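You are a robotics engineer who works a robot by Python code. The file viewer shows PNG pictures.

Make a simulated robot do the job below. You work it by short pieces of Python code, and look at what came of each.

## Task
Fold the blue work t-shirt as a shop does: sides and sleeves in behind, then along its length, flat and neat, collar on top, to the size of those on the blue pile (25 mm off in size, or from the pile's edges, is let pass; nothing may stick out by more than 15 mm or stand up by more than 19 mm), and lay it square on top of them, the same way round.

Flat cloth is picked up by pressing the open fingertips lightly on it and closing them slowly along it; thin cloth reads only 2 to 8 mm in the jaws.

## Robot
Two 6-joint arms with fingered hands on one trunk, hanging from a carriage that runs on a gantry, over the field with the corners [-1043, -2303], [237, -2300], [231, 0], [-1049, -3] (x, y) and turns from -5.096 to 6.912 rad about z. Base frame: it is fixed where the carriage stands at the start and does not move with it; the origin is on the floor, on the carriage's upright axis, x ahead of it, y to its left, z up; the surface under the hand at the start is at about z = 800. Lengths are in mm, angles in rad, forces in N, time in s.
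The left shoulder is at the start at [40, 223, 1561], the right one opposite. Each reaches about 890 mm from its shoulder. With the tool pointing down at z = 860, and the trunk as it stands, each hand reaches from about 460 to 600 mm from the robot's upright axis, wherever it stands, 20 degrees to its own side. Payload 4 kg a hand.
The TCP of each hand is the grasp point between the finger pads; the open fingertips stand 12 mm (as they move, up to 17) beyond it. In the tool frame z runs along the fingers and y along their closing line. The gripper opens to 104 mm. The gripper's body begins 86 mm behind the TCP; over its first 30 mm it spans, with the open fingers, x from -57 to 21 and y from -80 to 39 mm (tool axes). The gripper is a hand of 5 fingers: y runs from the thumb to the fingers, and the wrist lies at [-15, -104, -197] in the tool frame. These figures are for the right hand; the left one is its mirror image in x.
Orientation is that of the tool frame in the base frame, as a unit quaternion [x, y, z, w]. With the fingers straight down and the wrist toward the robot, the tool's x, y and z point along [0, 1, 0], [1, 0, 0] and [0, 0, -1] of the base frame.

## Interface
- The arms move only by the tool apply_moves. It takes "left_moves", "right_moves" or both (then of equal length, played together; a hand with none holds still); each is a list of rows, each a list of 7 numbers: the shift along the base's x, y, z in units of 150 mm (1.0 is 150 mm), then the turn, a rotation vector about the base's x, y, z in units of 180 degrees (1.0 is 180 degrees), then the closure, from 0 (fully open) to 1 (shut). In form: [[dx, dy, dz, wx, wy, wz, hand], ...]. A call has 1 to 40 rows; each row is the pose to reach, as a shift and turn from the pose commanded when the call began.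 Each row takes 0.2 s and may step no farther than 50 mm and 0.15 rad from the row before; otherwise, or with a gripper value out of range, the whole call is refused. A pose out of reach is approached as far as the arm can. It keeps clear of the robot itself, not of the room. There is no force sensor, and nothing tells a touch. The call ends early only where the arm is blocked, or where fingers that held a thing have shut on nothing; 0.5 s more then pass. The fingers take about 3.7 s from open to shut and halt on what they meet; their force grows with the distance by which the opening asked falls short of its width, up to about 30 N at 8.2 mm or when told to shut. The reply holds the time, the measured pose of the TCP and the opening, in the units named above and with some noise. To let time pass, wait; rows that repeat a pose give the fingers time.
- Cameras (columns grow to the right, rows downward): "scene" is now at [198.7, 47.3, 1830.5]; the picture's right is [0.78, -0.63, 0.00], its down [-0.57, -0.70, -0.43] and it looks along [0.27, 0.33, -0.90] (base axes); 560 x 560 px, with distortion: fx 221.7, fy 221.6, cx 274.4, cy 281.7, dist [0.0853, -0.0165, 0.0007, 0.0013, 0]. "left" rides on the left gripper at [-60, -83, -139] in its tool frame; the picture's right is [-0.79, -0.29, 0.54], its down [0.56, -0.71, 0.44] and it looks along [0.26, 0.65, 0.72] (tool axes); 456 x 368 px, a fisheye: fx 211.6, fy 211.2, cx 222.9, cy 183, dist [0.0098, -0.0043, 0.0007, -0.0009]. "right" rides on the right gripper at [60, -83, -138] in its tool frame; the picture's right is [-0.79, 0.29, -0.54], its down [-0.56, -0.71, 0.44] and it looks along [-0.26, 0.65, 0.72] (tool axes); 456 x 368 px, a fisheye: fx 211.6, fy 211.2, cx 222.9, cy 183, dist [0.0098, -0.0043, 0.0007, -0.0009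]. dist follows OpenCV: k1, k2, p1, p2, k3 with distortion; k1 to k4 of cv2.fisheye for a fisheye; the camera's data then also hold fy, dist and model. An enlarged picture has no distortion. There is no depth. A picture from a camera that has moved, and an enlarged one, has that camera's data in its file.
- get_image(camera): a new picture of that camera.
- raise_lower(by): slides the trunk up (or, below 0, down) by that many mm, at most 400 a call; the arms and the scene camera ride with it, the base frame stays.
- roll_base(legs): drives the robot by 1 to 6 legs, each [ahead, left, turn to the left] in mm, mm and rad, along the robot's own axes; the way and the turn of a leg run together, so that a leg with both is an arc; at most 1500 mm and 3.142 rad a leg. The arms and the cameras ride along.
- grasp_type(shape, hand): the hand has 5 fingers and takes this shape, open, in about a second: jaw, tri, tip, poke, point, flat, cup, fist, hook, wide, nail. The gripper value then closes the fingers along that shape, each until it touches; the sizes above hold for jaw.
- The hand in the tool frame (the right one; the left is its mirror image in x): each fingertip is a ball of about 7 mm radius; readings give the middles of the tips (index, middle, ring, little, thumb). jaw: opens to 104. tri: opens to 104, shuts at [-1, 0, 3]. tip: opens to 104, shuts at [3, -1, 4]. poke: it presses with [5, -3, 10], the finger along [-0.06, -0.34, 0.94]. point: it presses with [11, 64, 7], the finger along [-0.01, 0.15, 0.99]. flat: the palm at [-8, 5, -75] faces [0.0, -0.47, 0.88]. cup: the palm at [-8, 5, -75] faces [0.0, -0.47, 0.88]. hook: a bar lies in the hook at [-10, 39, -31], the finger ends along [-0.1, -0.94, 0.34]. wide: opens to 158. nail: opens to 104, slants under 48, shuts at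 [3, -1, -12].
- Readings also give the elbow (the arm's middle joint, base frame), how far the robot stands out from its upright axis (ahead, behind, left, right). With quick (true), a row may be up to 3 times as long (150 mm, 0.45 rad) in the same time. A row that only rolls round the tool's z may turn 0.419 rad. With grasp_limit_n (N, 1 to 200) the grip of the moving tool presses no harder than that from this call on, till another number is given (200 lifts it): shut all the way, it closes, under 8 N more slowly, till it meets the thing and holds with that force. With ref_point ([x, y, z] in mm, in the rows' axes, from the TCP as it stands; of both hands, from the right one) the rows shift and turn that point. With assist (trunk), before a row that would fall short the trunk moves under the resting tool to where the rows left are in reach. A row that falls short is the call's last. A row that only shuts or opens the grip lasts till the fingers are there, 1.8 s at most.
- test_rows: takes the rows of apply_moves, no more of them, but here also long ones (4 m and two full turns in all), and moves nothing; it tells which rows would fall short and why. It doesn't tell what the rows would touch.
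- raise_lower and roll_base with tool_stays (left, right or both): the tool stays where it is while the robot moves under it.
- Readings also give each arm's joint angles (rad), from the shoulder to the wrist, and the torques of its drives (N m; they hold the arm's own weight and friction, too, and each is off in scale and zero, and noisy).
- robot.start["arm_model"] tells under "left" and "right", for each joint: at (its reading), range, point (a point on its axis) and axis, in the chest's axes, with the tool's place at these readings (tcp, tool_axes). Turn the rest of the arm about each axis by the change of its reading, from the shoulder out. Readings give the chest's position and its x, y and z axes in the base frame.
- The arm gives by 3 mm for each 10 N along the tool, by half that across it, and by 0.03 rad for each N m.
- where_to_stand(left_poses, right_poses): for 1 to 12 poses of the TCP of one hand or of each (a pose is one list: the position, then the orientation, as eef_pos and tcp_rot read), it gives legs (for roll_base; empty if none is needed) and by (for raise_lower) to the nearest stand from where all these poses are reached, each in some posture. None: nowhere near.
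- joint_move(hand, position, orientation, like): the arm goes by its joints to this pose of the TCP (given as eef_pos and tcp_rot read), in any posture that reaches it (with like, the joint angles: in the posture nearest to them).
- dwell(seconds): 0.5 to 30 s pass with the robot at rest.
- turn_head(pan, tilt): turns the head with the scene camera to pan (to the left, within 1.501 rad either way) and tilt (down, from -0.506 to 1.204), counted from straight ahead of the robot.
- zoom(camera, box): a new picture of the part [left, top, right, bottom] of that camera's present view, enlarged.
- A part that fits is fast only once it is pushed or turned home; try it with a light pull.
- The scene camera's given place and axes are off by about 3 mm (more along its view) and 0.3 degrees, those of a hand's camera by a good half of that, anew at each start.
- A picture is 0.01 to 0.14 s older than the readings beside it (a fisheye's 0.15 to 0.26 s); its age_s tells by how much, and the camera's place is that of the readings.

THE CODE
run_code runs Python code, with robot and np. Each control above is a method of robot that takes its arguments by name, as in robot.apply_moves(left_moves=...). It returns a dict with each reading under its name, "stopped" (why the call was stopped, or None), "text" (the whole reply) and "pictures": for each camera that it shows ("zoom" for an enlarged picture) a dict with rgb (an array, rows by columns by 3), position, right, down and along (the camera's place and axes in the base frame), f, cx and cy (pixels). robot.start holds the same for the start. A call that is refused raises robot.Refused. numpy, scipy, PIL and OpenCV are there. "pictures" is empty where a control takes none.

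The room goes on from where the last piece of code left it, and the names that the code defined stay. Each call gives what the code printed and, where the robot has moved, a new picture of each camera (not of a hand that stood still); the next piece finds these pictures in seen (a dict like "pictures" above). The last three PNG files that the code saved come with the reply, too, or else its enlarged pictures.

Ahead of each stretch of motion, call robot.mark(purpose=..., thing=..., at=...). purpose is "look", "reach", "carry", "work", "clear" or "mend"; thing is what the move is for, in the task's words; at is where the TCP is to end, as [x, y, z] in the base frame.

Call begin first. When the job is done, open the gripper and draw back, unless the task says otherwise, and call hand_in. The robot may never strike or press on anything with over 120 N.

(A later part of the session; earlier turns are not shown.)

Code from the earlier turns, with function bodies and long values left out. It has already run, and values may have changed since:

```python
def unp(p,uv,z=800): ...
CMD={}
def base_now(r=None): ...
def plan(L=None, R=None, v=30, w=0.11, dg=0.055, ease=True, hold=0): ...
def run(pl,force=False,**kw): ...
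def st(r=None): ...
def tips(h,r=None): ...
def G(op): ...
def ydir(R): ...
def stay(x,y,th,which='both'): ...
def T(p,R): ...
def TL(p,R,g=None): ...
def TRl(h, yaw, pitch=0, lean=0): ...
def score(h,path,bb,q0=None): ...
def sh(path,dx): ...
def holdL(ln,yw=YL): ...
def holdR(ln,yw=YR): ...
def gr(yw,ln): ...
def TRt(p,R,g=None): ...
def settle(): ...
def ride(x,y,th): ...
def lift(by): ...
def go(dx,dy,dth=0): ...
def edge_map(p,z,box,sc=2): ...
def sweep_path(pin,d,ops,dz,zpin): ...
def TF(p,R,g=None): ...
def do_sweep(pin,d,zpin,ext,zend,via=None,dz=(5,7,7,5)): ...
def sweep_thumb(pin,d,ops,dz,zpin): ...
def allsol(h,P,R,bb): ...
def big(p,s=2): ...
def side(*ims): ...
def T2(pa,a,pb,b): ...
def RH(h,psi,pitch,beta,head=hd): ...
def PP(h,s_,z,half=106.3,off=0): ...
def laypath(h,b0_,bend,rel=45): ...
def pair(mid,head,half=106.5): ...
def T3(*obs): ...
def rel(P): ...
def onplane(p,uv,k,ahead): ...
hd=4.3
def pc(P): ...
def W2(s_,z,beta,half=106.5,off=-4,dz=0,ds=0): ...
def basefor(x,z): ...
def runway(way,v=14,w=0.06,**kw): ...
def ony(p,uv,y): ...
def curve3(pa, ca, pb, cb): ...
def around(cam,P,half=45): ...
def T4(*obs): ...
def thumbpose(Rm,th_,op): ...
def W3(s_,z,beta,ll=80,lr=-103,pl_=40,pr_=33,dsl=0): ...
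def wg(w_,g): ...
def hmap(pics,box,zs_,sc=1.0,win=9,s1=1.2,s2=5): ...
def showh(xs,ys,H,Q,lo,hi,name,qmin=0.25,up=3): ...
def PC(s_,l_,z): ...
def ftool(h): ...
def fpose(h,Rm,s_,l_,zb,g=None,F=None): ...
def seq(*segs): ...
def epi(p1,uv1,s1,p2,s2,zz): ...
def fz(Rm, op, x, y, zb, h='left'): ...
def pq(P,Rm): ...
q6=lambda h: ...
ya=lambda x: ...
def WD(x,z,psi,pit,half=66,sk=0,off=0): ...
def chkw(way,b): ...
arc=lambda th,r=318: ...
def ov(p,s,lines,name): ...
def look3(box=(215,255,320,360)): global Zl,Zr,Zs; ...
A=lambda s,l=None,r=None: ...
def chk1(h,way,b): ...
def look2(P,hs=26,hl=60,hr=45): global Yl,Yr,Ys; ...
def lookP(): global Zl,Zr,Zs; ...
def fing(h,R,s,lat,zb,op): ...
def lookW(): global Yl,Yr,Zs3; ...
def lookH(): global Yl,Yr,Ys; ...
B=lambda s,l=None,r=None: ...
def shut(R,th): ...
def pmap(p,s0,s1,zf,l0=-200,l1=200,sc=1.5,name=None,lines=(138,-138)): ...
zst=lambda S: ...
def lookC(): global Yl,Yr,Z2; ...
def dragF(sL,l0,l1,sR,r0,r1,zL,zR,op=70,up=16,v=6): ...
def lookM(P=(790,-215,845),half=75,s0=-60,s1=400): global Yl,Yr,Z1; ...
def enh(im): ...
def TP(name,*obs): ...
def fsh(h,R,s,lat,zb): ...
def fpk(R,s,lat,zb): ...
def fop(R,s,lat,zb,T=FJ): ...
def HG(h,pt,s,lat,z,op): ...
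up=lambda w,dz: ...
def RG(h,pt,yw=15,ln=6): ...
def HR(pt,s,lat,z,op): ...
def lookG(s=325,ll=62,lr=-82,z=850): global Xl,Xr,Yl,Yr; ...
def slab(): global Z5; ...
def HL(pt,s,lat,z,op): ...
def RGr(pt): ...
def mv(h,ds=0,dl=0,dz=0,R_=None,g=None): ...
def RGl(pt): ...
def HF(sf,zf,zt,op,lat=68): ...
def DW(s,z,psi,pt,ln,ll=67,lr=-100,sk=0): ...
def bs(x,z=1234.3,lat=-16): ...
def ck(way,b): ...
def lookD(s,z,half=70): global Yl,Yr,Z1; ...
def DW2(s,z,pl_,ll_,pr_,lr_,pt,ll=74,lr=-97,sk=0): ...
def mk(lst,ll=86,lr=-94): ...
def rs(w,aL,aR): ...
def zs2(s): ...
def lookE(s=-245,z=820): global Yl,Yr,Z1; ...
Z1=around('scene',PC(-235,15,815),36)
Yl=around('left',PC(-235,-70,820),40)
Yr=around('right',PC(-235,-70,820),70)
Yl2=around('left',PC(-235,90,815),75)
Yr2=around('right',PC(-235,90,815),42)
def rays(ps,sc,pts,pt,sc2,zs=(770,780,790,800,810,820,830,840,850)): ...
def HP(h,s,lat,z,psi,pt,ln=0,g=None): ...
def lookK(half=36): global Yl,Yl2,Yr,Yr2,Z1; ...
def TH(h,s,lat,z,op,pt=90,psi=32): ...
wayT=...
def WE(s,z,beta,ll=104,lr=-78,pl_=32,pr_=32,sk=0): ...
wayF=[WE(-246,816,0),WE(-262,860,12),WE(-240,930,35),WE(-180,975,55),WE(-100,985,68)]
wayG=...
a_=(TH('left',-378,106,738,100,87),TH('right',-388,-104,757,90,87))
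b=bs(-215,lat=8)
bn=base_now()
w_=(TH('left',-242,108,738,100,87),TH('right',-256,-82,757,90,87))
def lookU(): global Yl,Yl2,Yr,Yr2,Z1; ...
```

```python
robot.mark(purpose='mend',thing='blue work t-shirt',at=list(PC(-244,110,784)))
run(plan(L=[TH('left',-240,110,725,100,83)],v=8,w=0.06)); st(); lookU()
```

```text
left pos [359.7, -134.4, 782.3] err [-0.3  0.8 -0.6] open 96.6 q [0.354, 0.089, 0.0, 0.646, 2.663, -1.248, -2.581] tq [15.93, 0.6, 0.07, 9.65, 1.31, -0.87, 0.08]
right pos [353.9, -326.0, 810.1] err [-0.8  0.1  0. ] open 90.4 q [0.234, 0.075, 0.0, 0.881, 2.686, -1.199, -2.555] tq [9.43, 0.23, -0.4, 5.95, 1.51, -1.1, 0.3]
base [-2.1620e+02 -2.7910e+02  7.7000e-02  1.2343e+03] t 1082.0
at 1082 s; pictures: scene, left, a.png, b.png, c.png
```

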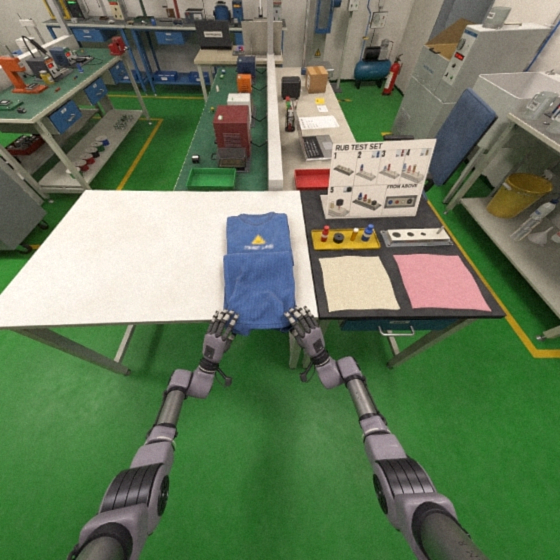

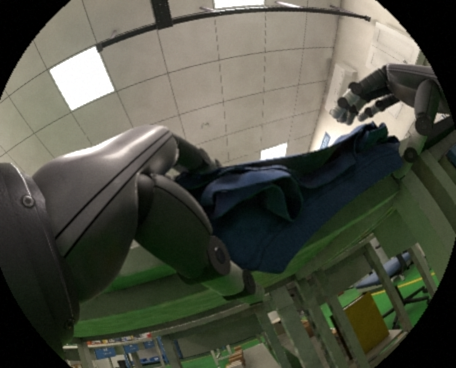

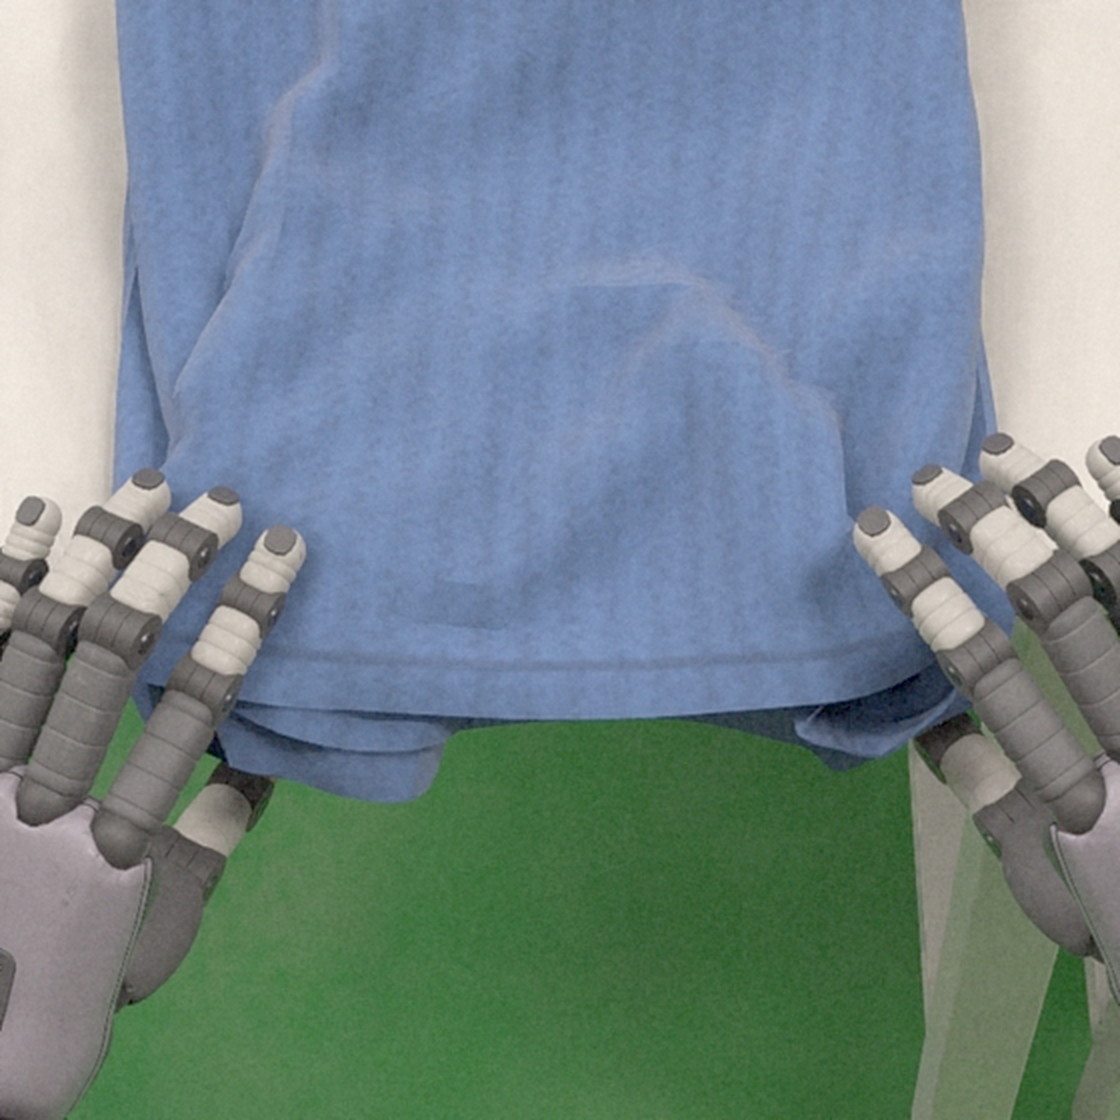

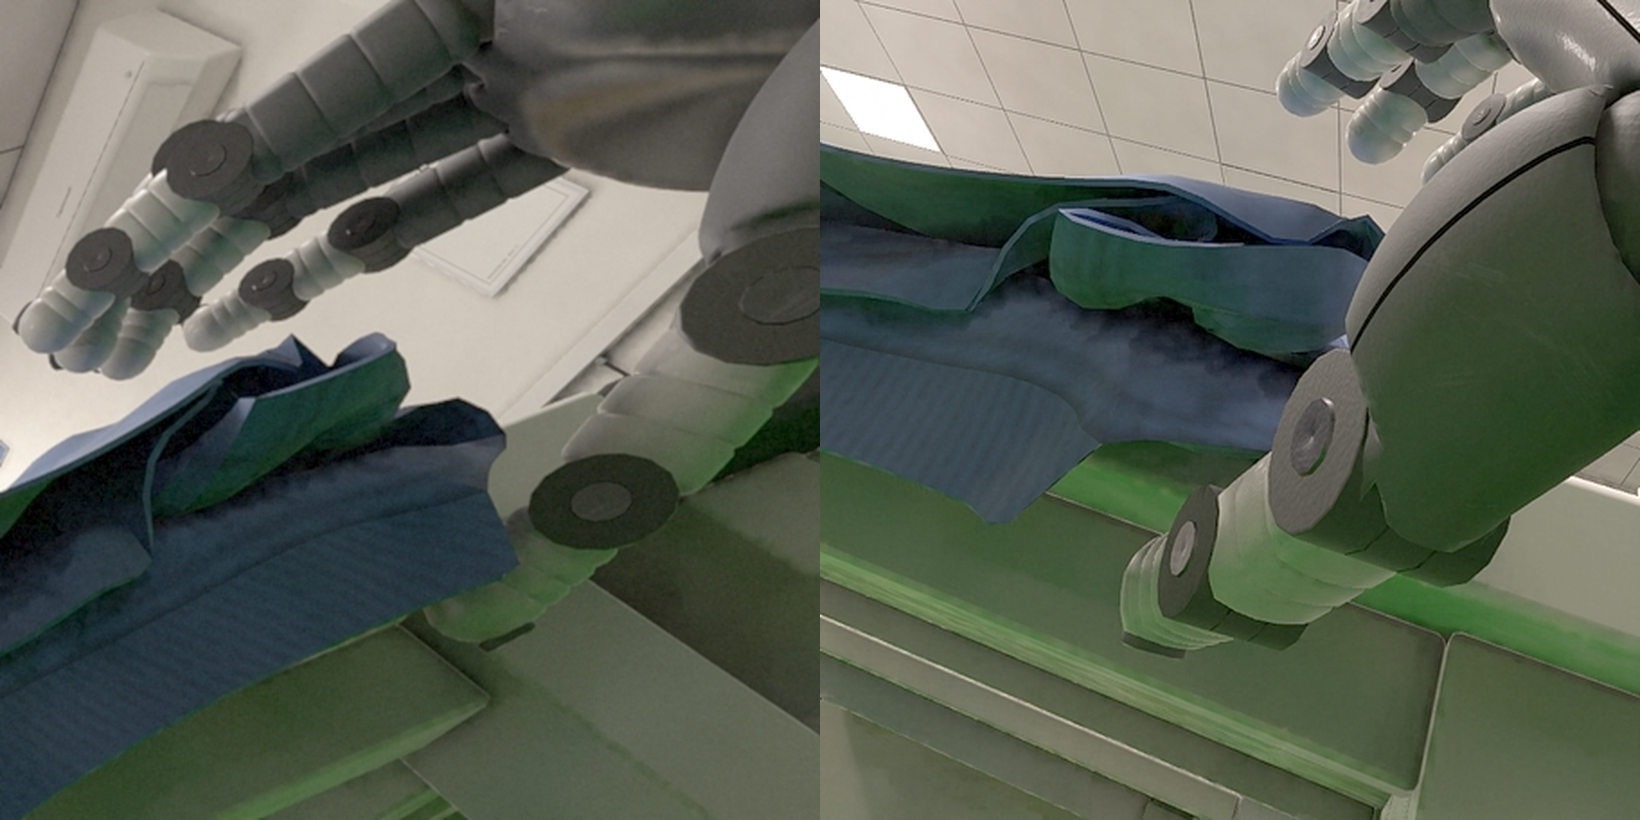

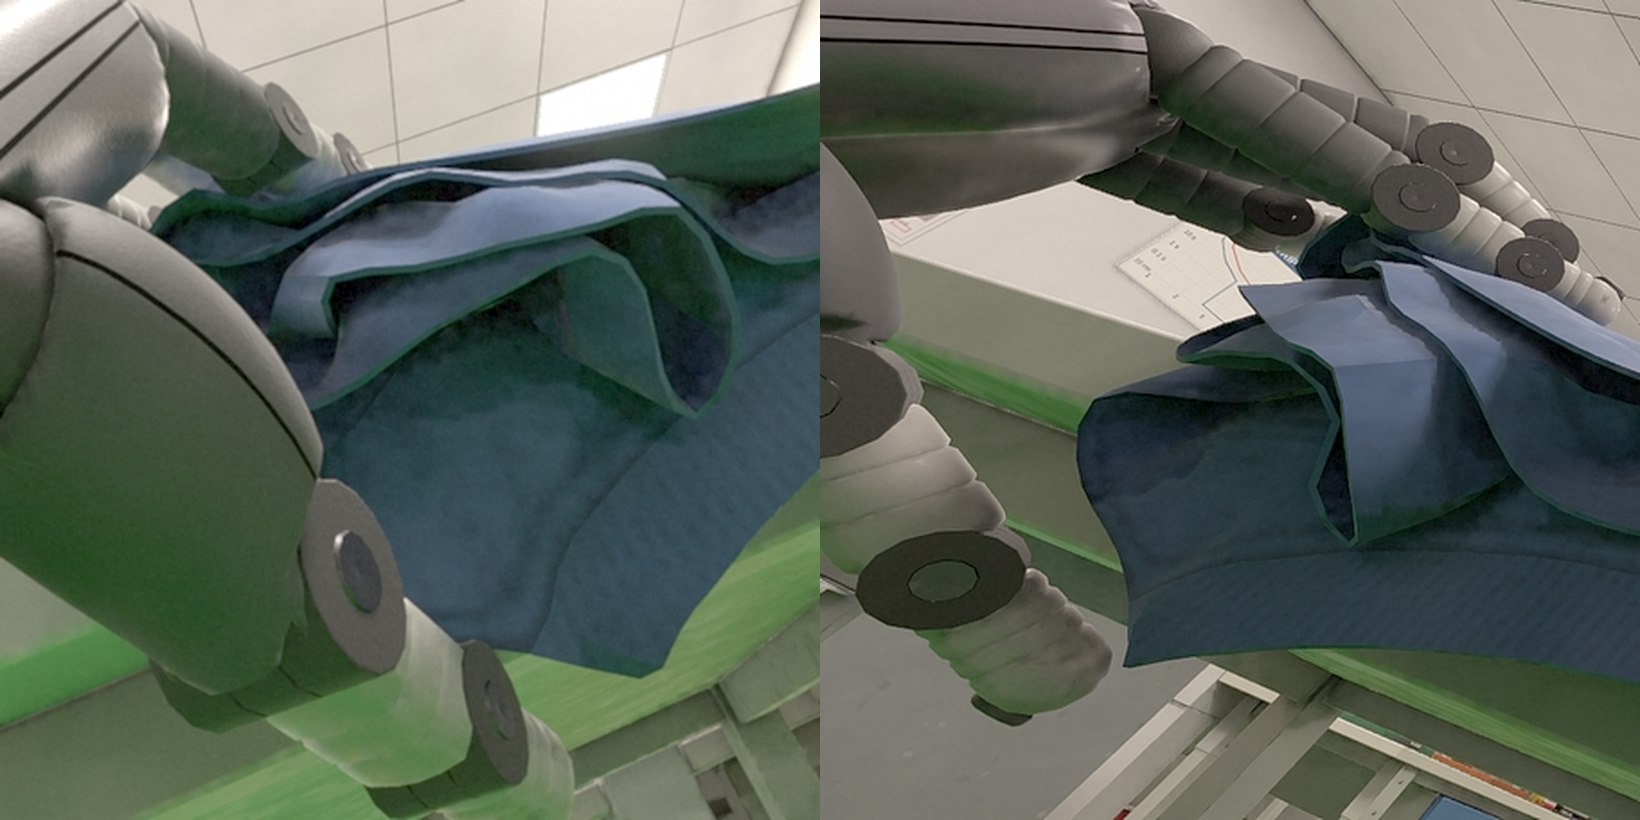

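```python
TP('L collar tip',(Yl2,(648,677),1.8),(Yr2,(306,666),1.8))
TP('L junction',(Yl2,(532,652),1.8),(Yr2,(311,598),1.8))
robot.mark(purpose='reach',thing='blue work t-shirt',at=list(PC(-244,104,816)))
wy=[(TH('left',-238,108,735,100,87),TH('right',-256,-82,760,90,87)),
    (TH('left',-246,107,747,97,90),TH('right',-257,-81,766,86,88)),
    (TH('left',-253,106,760,90,91),TH('right',-258,-81,774,80,89))]
runway(wy,v=7,w=0.05); st(); lookU()
```

```text
L collar tip base [ 349.8 -154.5  728.8] pile [-248.2   89.4  728.8] e 0.5
L junction base [ 349.9 -140.6  738.1] pile [-247.1  103.2  738.1] e 0.1
left pos [339.9, -136.1, 812.6] err [-0.4  0.3 -0.3] open 92.7 q [0.3, 0.082, 0.0, 0.724, 2.74, -1.34, -2.597] tq [16.06, 0.21, 0.02, 8.81, 1.48, -0.99, -0.05]
right pos [350.5, -326.1, 821.2] err [-0.6  0.3 -0.8] open 79.4 q [0.216, 0.073, 0.0, 0.918, 2.704, -1.204, -2.552] tq [9.3, -0.61, 0.33, 6.23, 1.52, -0.89, 0.13]
base [-2.1620e+02 -2.7910e+02  7.7000e-02  1.2343e+03] t 1083.9
at 1085 s; pictures: scene, right, left, a.png, b.png, c.png
```

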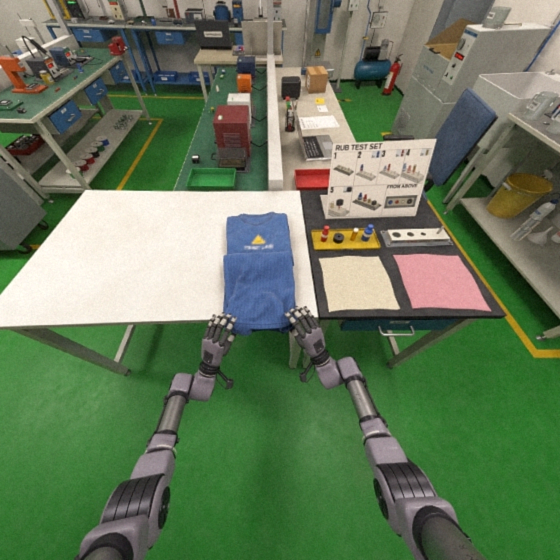

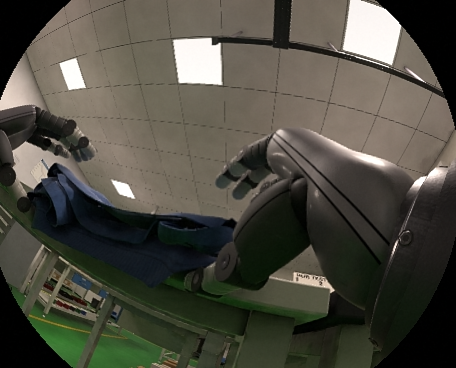

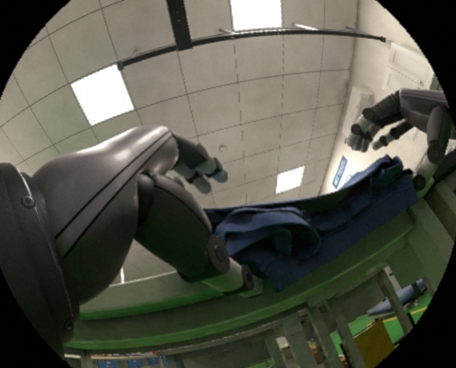

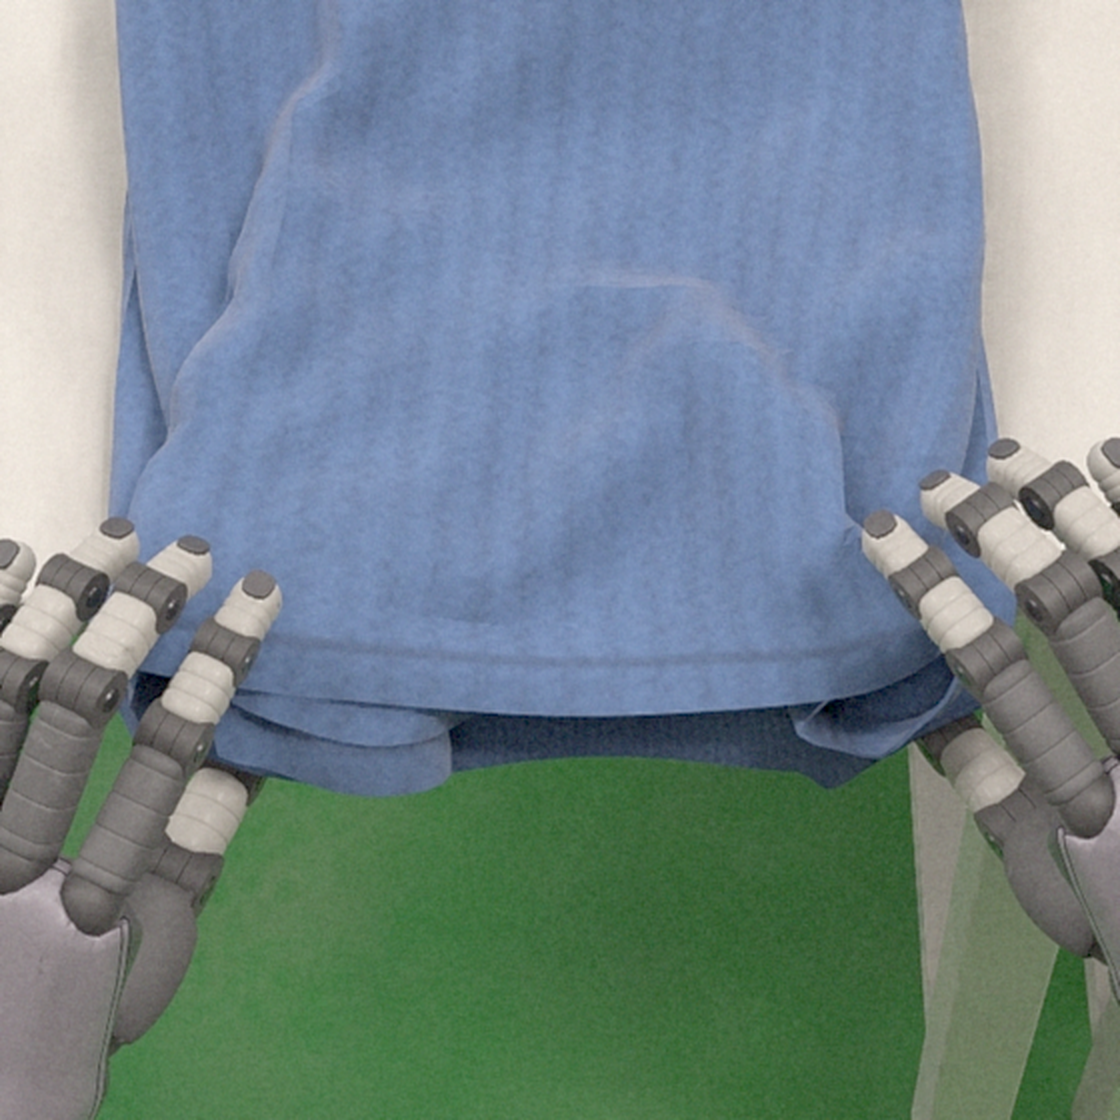

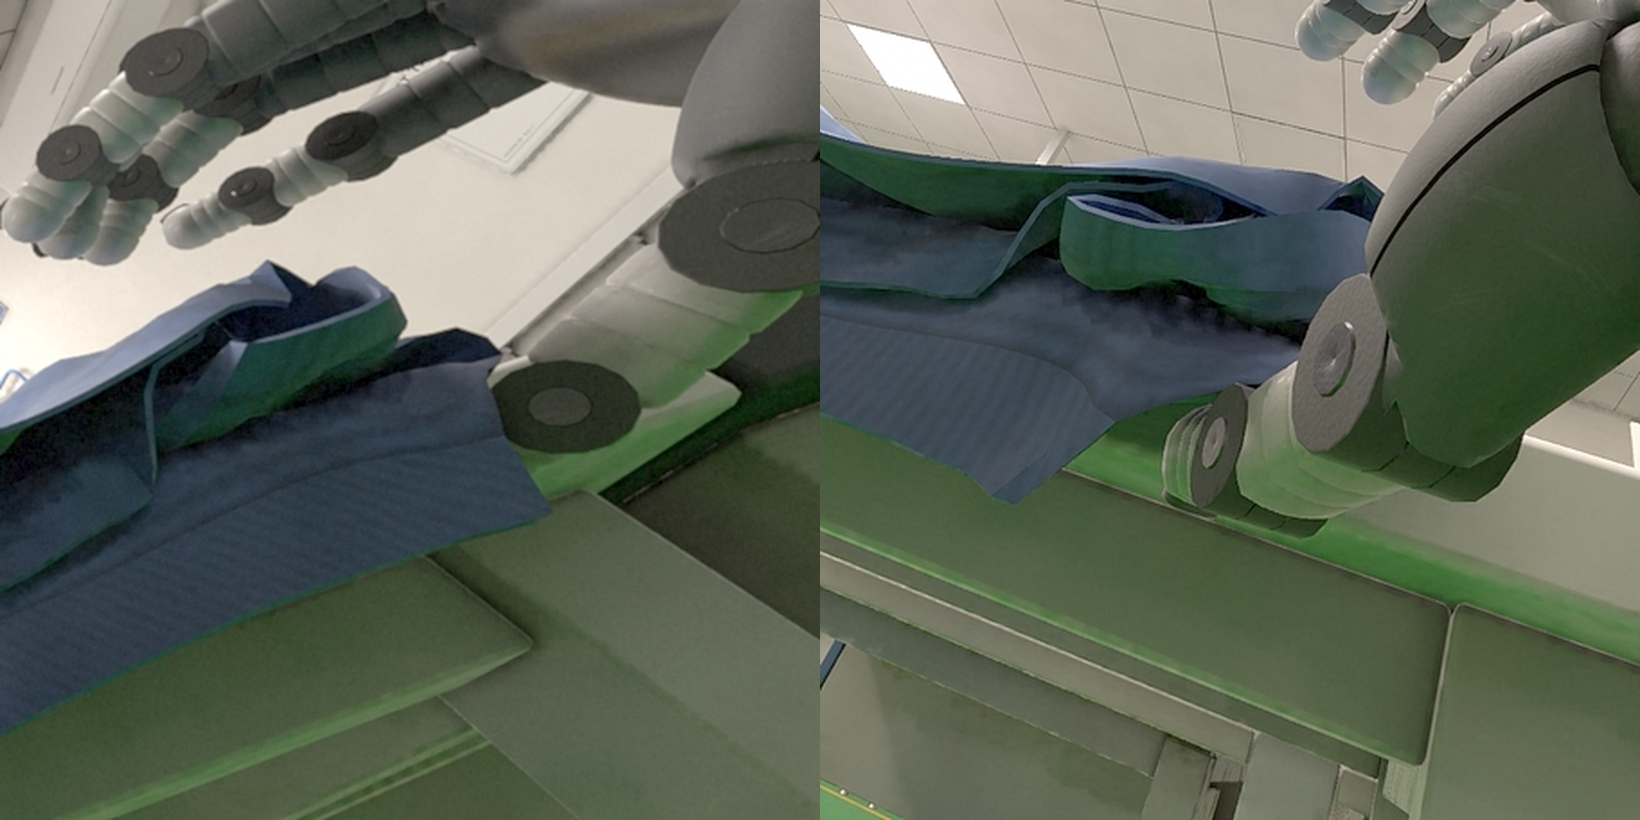

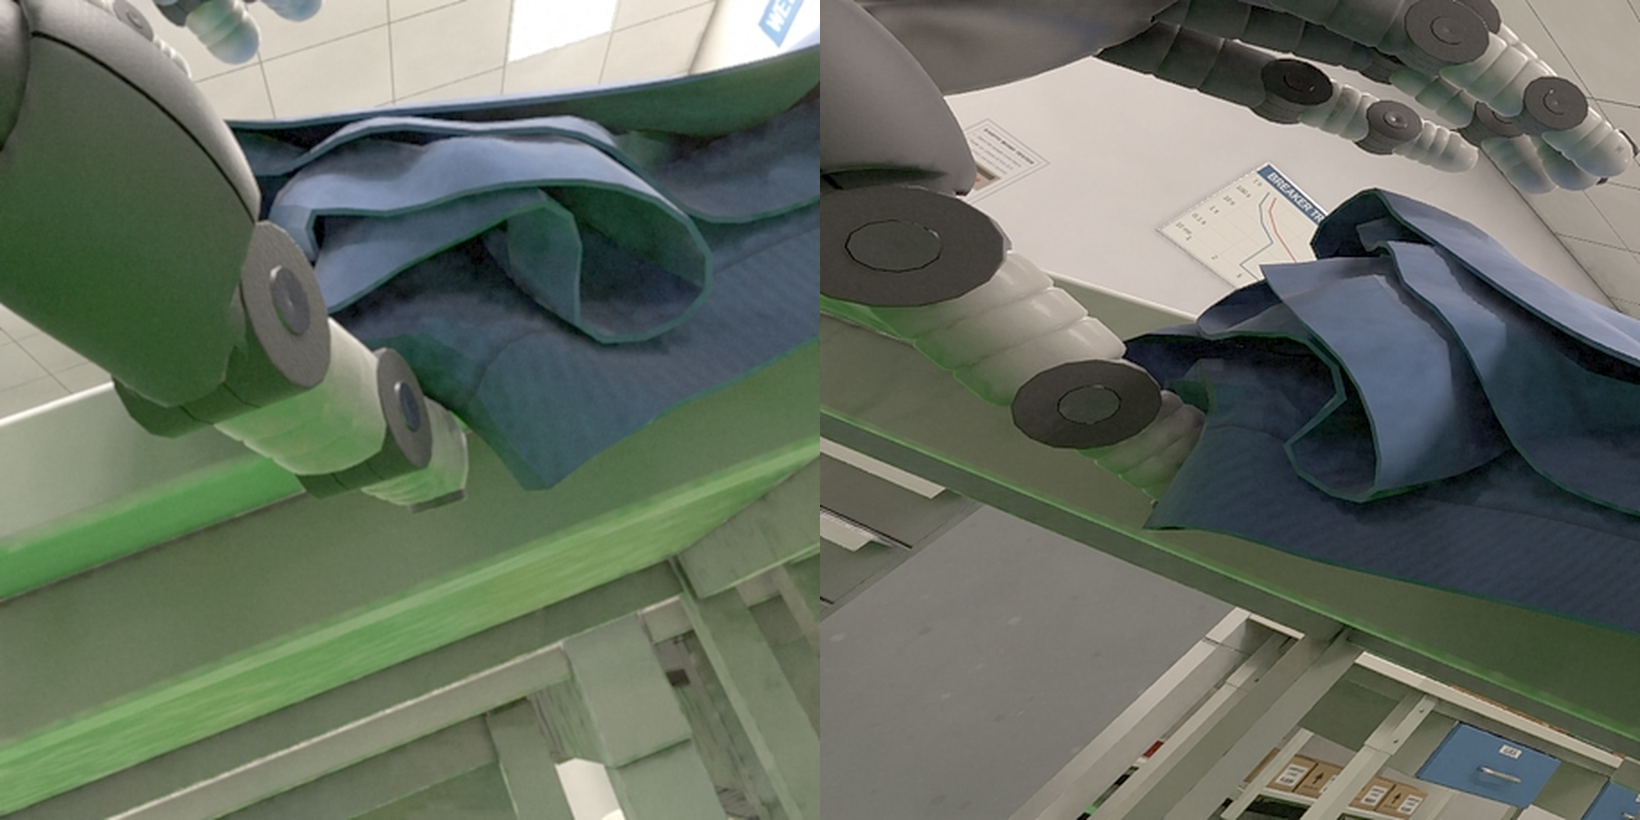

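```python
wy=[(TH('left',-256,105,776,74,91),TH('right',-258,-80,785,64,89)),
    (TH('left',-253,104,793,54,89),TH('right',-256,-79,796,50,88)),
    (TH('left',-245,103,805,38,86),TH('right',-253,-78,805,38,86))]
runway(wy,v=7,w=0.05); st(); lookU()
```

```text
left pos [349.8, -140.1, 831.8] err [-1.2  0.  -0.3] open 37.5 q [0.202, 0.087, 0.0, 1.023, 2.665, -1.091, -2.492] tq [14.88, 0.39, 0.1, 10.54, 1.63, -0.96, -0.05]
right pos [356.3, -322.8, 831.5] err [-0.4 -0.4 -0.6] open 37.3 q [0.175, 0.075, 0.0, 1.066, 2.649, -1.07, -2.491] tq [8.69, 0.25, -0.83, 6.15, 1.66, -0.98, 0.24]
base [-2.1630e+02 -2.7920e+02  7.7000e-02  1.2343e+03] t 1087.4
at 1088 s; pictures: scene, right, left, a.png, b.png, c.png
```

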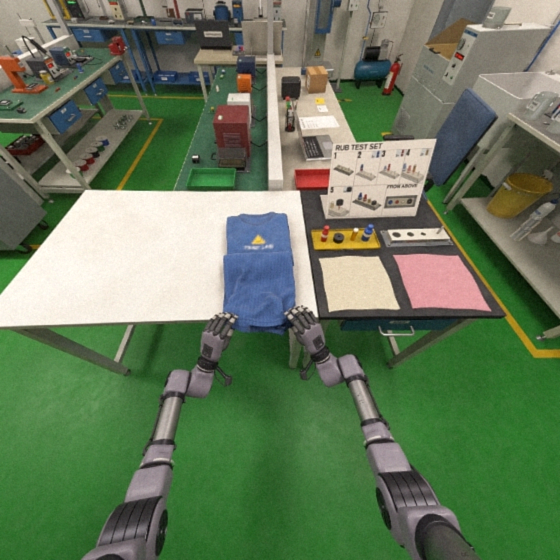

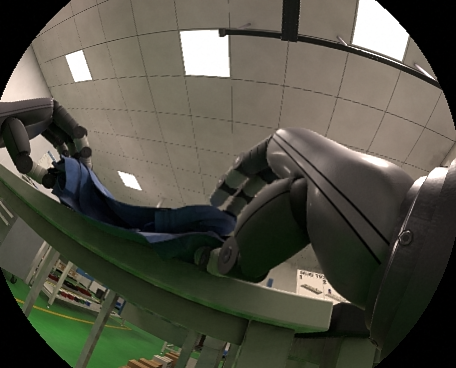

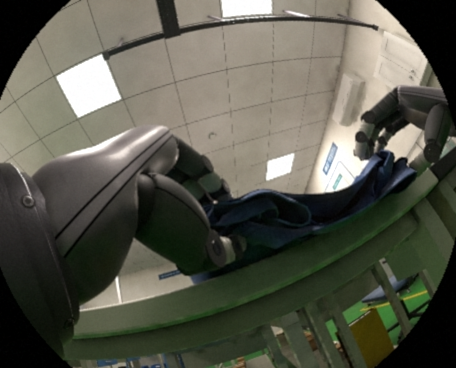

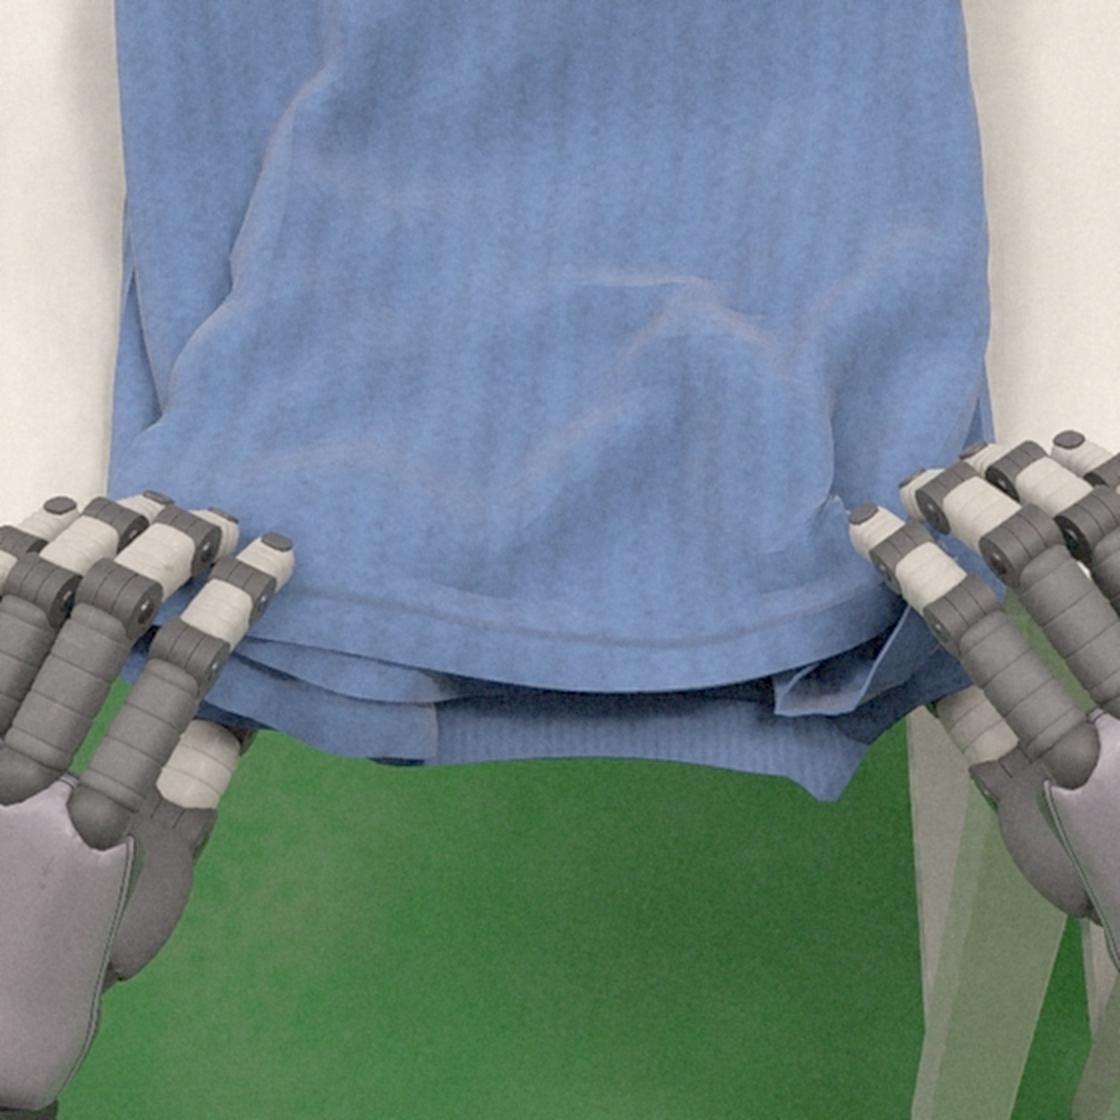

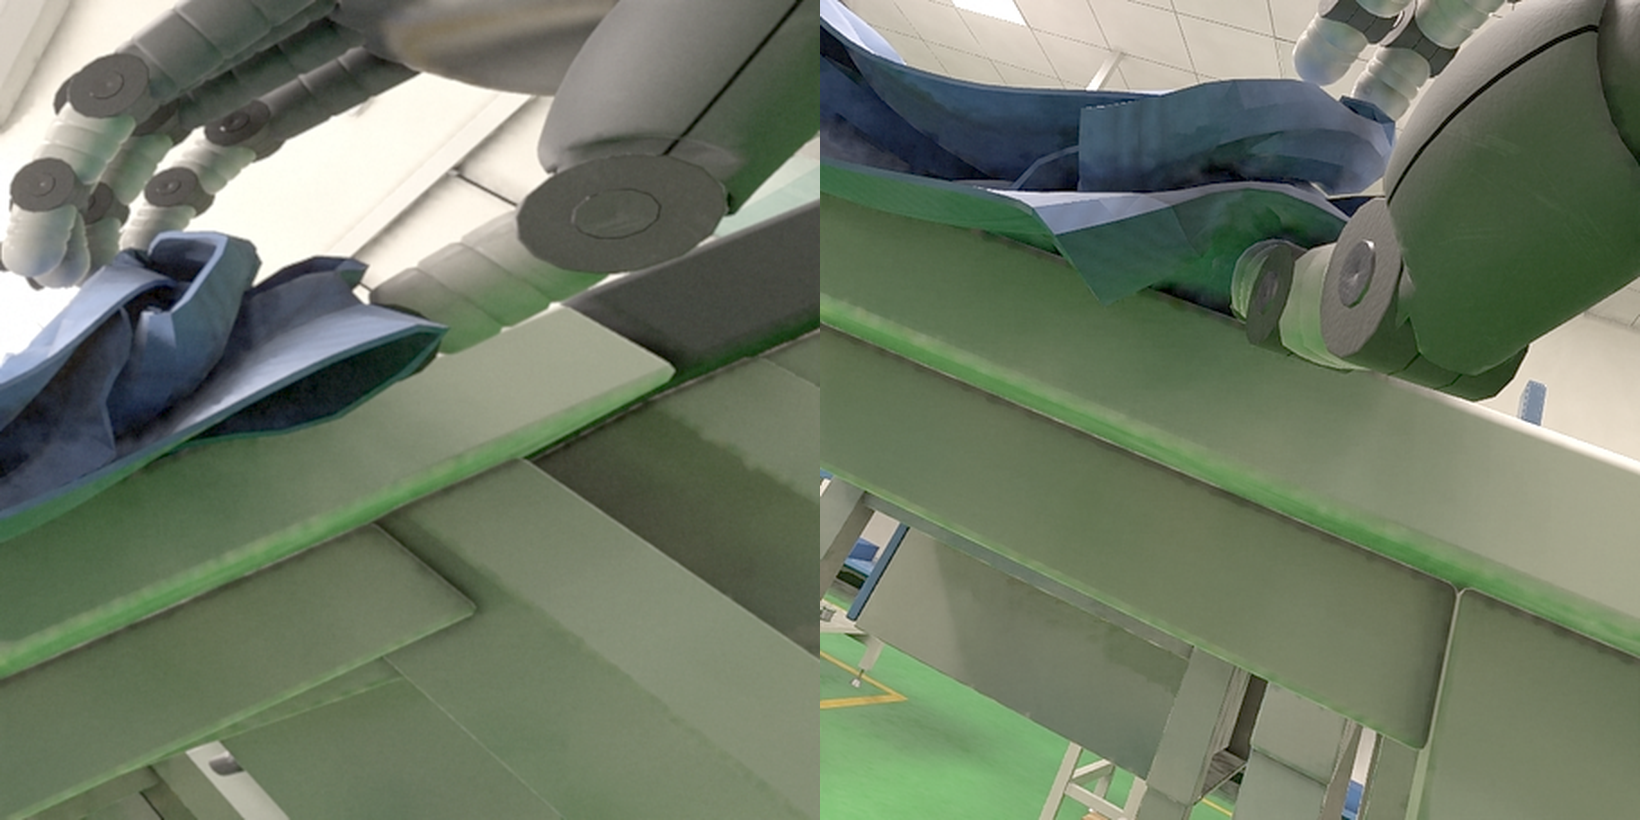

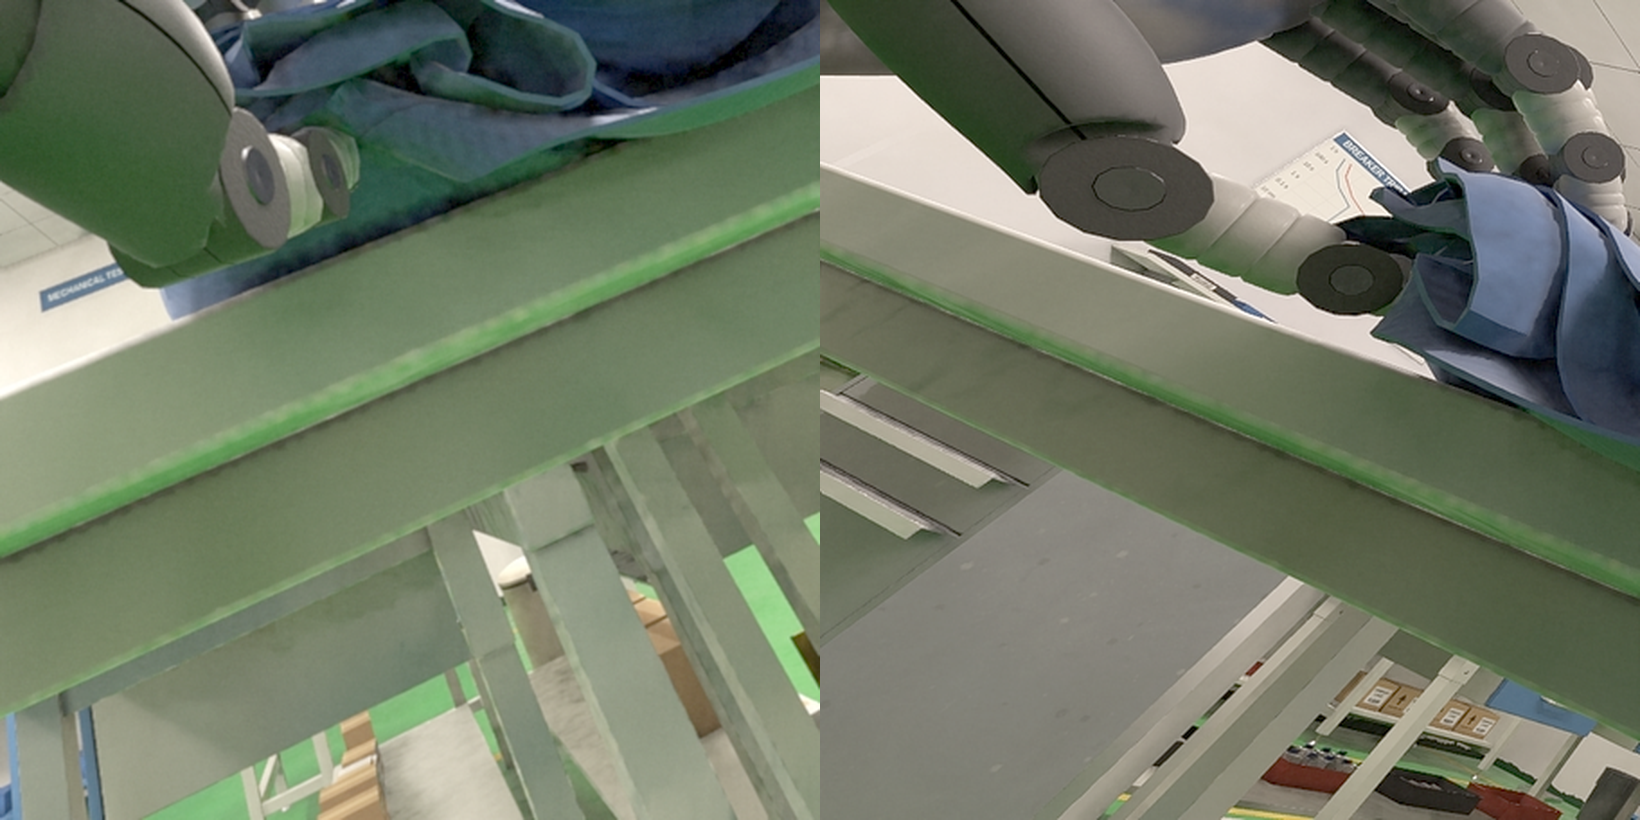

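```python
Yl=around('left',PC(-260,-80,830),40); Yr=around('right',PC(-260,-80,830),70)
Yl2=around('left',PC(-250,100,830),70); Yr2=around('right',PC(-250,100,830),40)
zs=(810,820,830,840,850,860)
ptsL=[(240,637),(160,625),(436,705),(330,760),(200,700)]
ptsR=[(895,625),(860,712),(777,712),(830,800),(940,705)]
side(rays(Z1,2.0,ptsL,Yl2,1.8,zs),rays(Z1,2.0,ptsL,Yr2,1.8,zs)).save('/tmp/a.png')
side(rays(Z1,2.0,ptsR,Yl,1.8,zs),rays(Z1,2.0,ptsR,Yr,1.8,zs)).save('/tmp/b.png')
for uv in ptsL+ptsR:
    print(uv,[np.round(pc(unp(Z1,(uv[0]/2,uv[1]/2),z))[:2],0) for z in (820,835,850)])
for h in ('left','right'): print(np.round([pc(t) for t in tips(h)],0))
```

```text
(240, 637) [array([-250.,  106.]), array([-257.,  104.]), array([-265.,  102.])]
(160, 625) [array([-244.,  128.]), array([-252.,  126.]), array([-259.,  123.])]
(436, 705) [array([-276.,   52.]), array([-282.,   51.]), array([-289.,   50.])]
(330, 760) [array([-289.,   82.]), array([-296.,   80.]), array([-302.,   78.])]
(200, 700) [array([-268.,  117.]), array([-275.,  114.]), array([-282.,  112.])]
(895, 625) [array([-264.,  -76.]), array([-271.,  -75.]), array([-278.,  -73.])]
(860, 712) [array([-289.,  -63.]), array([-296.,  -62.]), array([-302.,  -61.])]
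(777, 712) [array([-287.,  -41.]), array([-293.,  -40.]), array([-300.,  -39.])]
(830, 800) [array([-313.,  -52.]), array([-319.,  -51.]), array([-325.,  -50.])]
(940, 705) [array([-289.,  -86.]), array([-296.,  -84.]), array([-302.,  -82.])]
[[-246.   94.  855.]
 [-237.  109.  856.]
 [-230.  127.  856.]
 [-231.  150.  857.]
 [-246.  102.  806.]]
[[-254.  -68.  858.]
 [-244.  -84.  857.]
 [-238. -102.  858.]
 [-237. -126.  859.]
 [-254.  -79.  806.]]
at 1088 s; pictures: a.png, b.png
```

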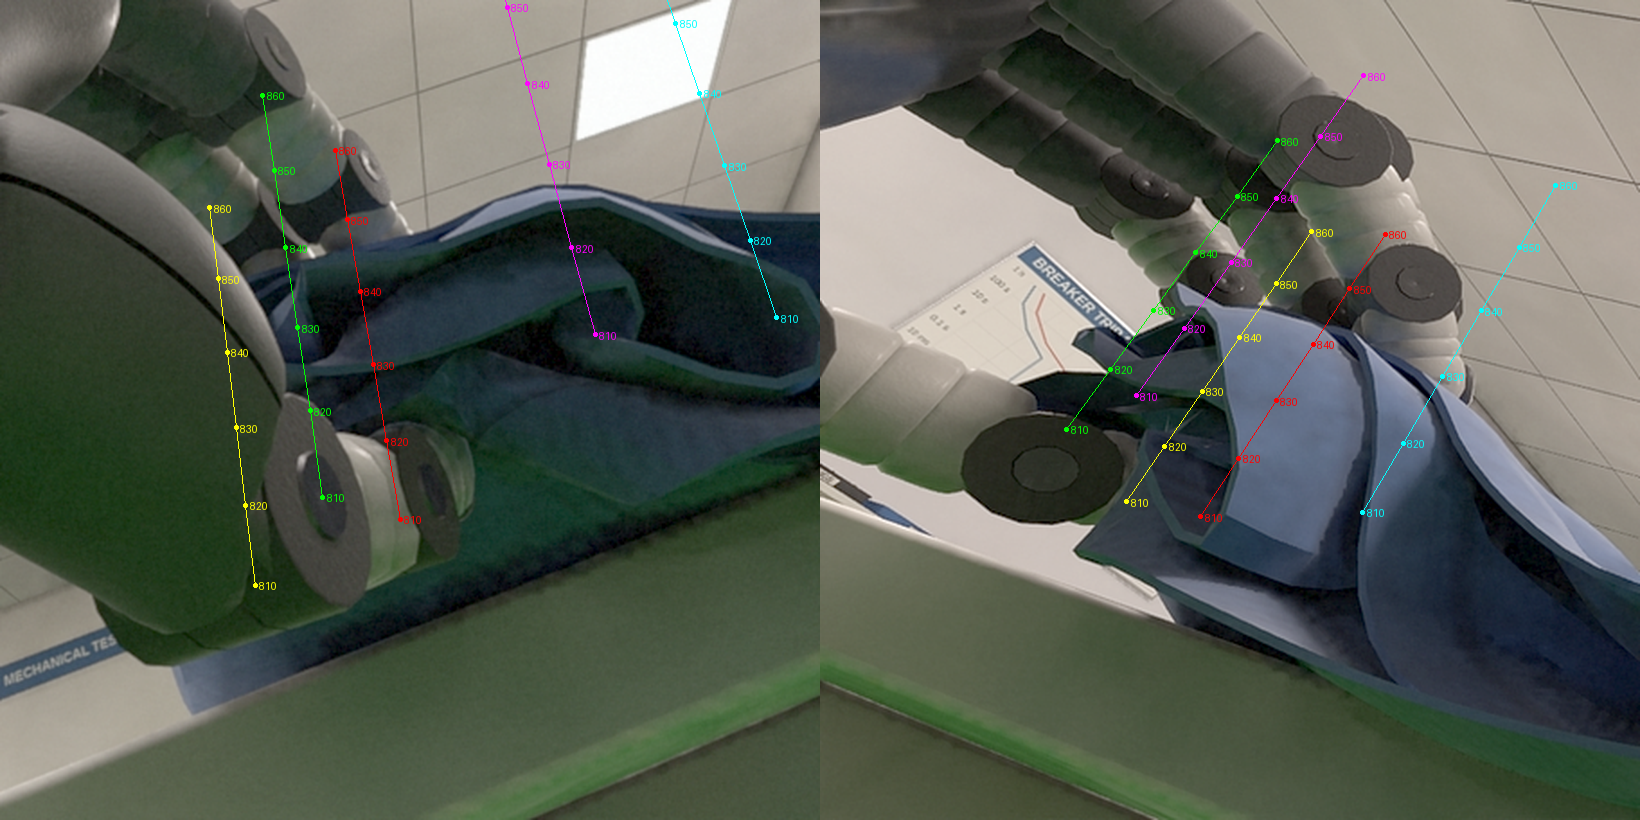

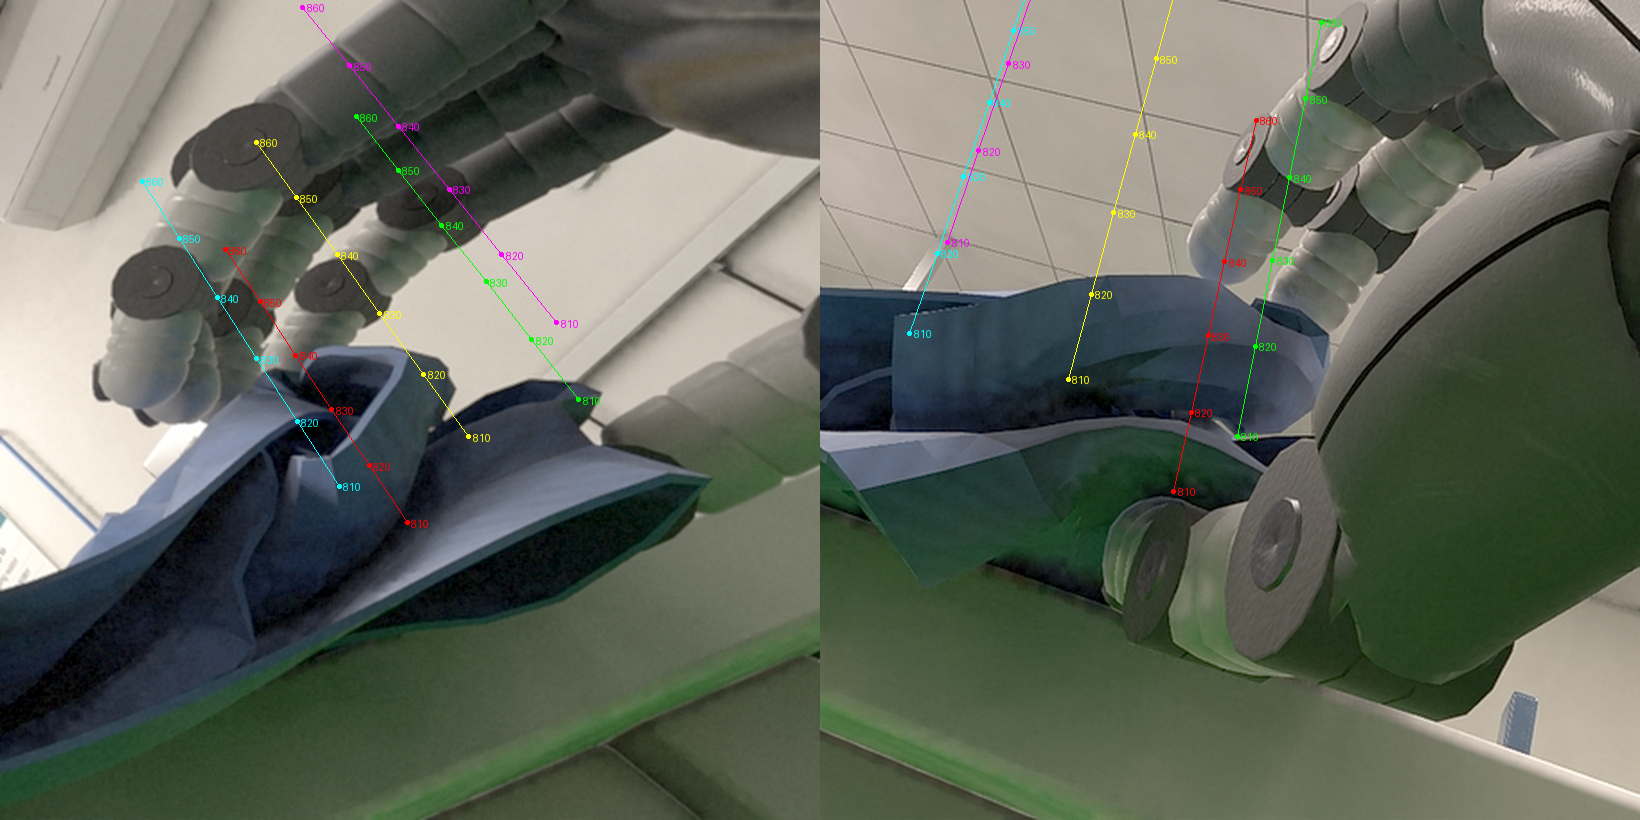

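```python
wy=[(TH('left',-240,102,808,38,85),TH('right',-248,-77,808,38,85))]
runway(wy,v=5,w=0.05)
wy=[(TH('left',-240,102,810,14,84),TH('right',-248,-77,810,14,84)),
    (shut(RH('left',32,84,0,hd),PC(-240,102,811)),shut(RH('right',32,84,0,hd),PC(-248,-77,811)))]
runway(wy,v=5,w=0.05,dg=0.045,hold=4); st()
print([np.round(pc(CMD[h]['P']),0) for h in ('left','right')])
def lookV(P,hs=46):
    global Z1,Yl,Yr
    Z1=around('scene',P,hs); big(Z1,2.0).save('/tmp/a.png')
    Pm=(CMD['left']['P']+CMD['right']['P'])/2
    Yl=around('left',Pm+np.array([0,0,-10]),110); Yr=around('right',Pm+np.array([0,0,-10]),110)
    side(big(Yl,1.8),big(Yr,1.8)).save('/tmp/b.png')
lookV(PC(-200,15,820),52)
```

```text
left pos [354.7, -140.2, 819.2] err [-0.4  0.1 -0.1] open 8.7 q [0.22, 0.087, 0.0, 0.984, 2.642, -1.079, -2.491] tq [14.62, 0.29, -0.01, 10.4, 1.46, -0.81, 0.02]
right pos [360.5, -321.5, 818.8] err [-0.2  0.1 -0.5] open 7.1 q [0.19, 0.073, 0.0, 1.026, 2.632, -1.061, -2.487] tq [8.9, 0.28, -0.07, 5.94, 1.52, -1.06, 0.16]
base [-2.1630e+02 -2.7910e+02  7.7000e-02  1.2343e+03] t 1092.4
[array([-242.,  103.,  819.]), array([-250.,  -78.,  819.])]
at 1093 s; pictures: scene, right, left, a.png, b.png
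```

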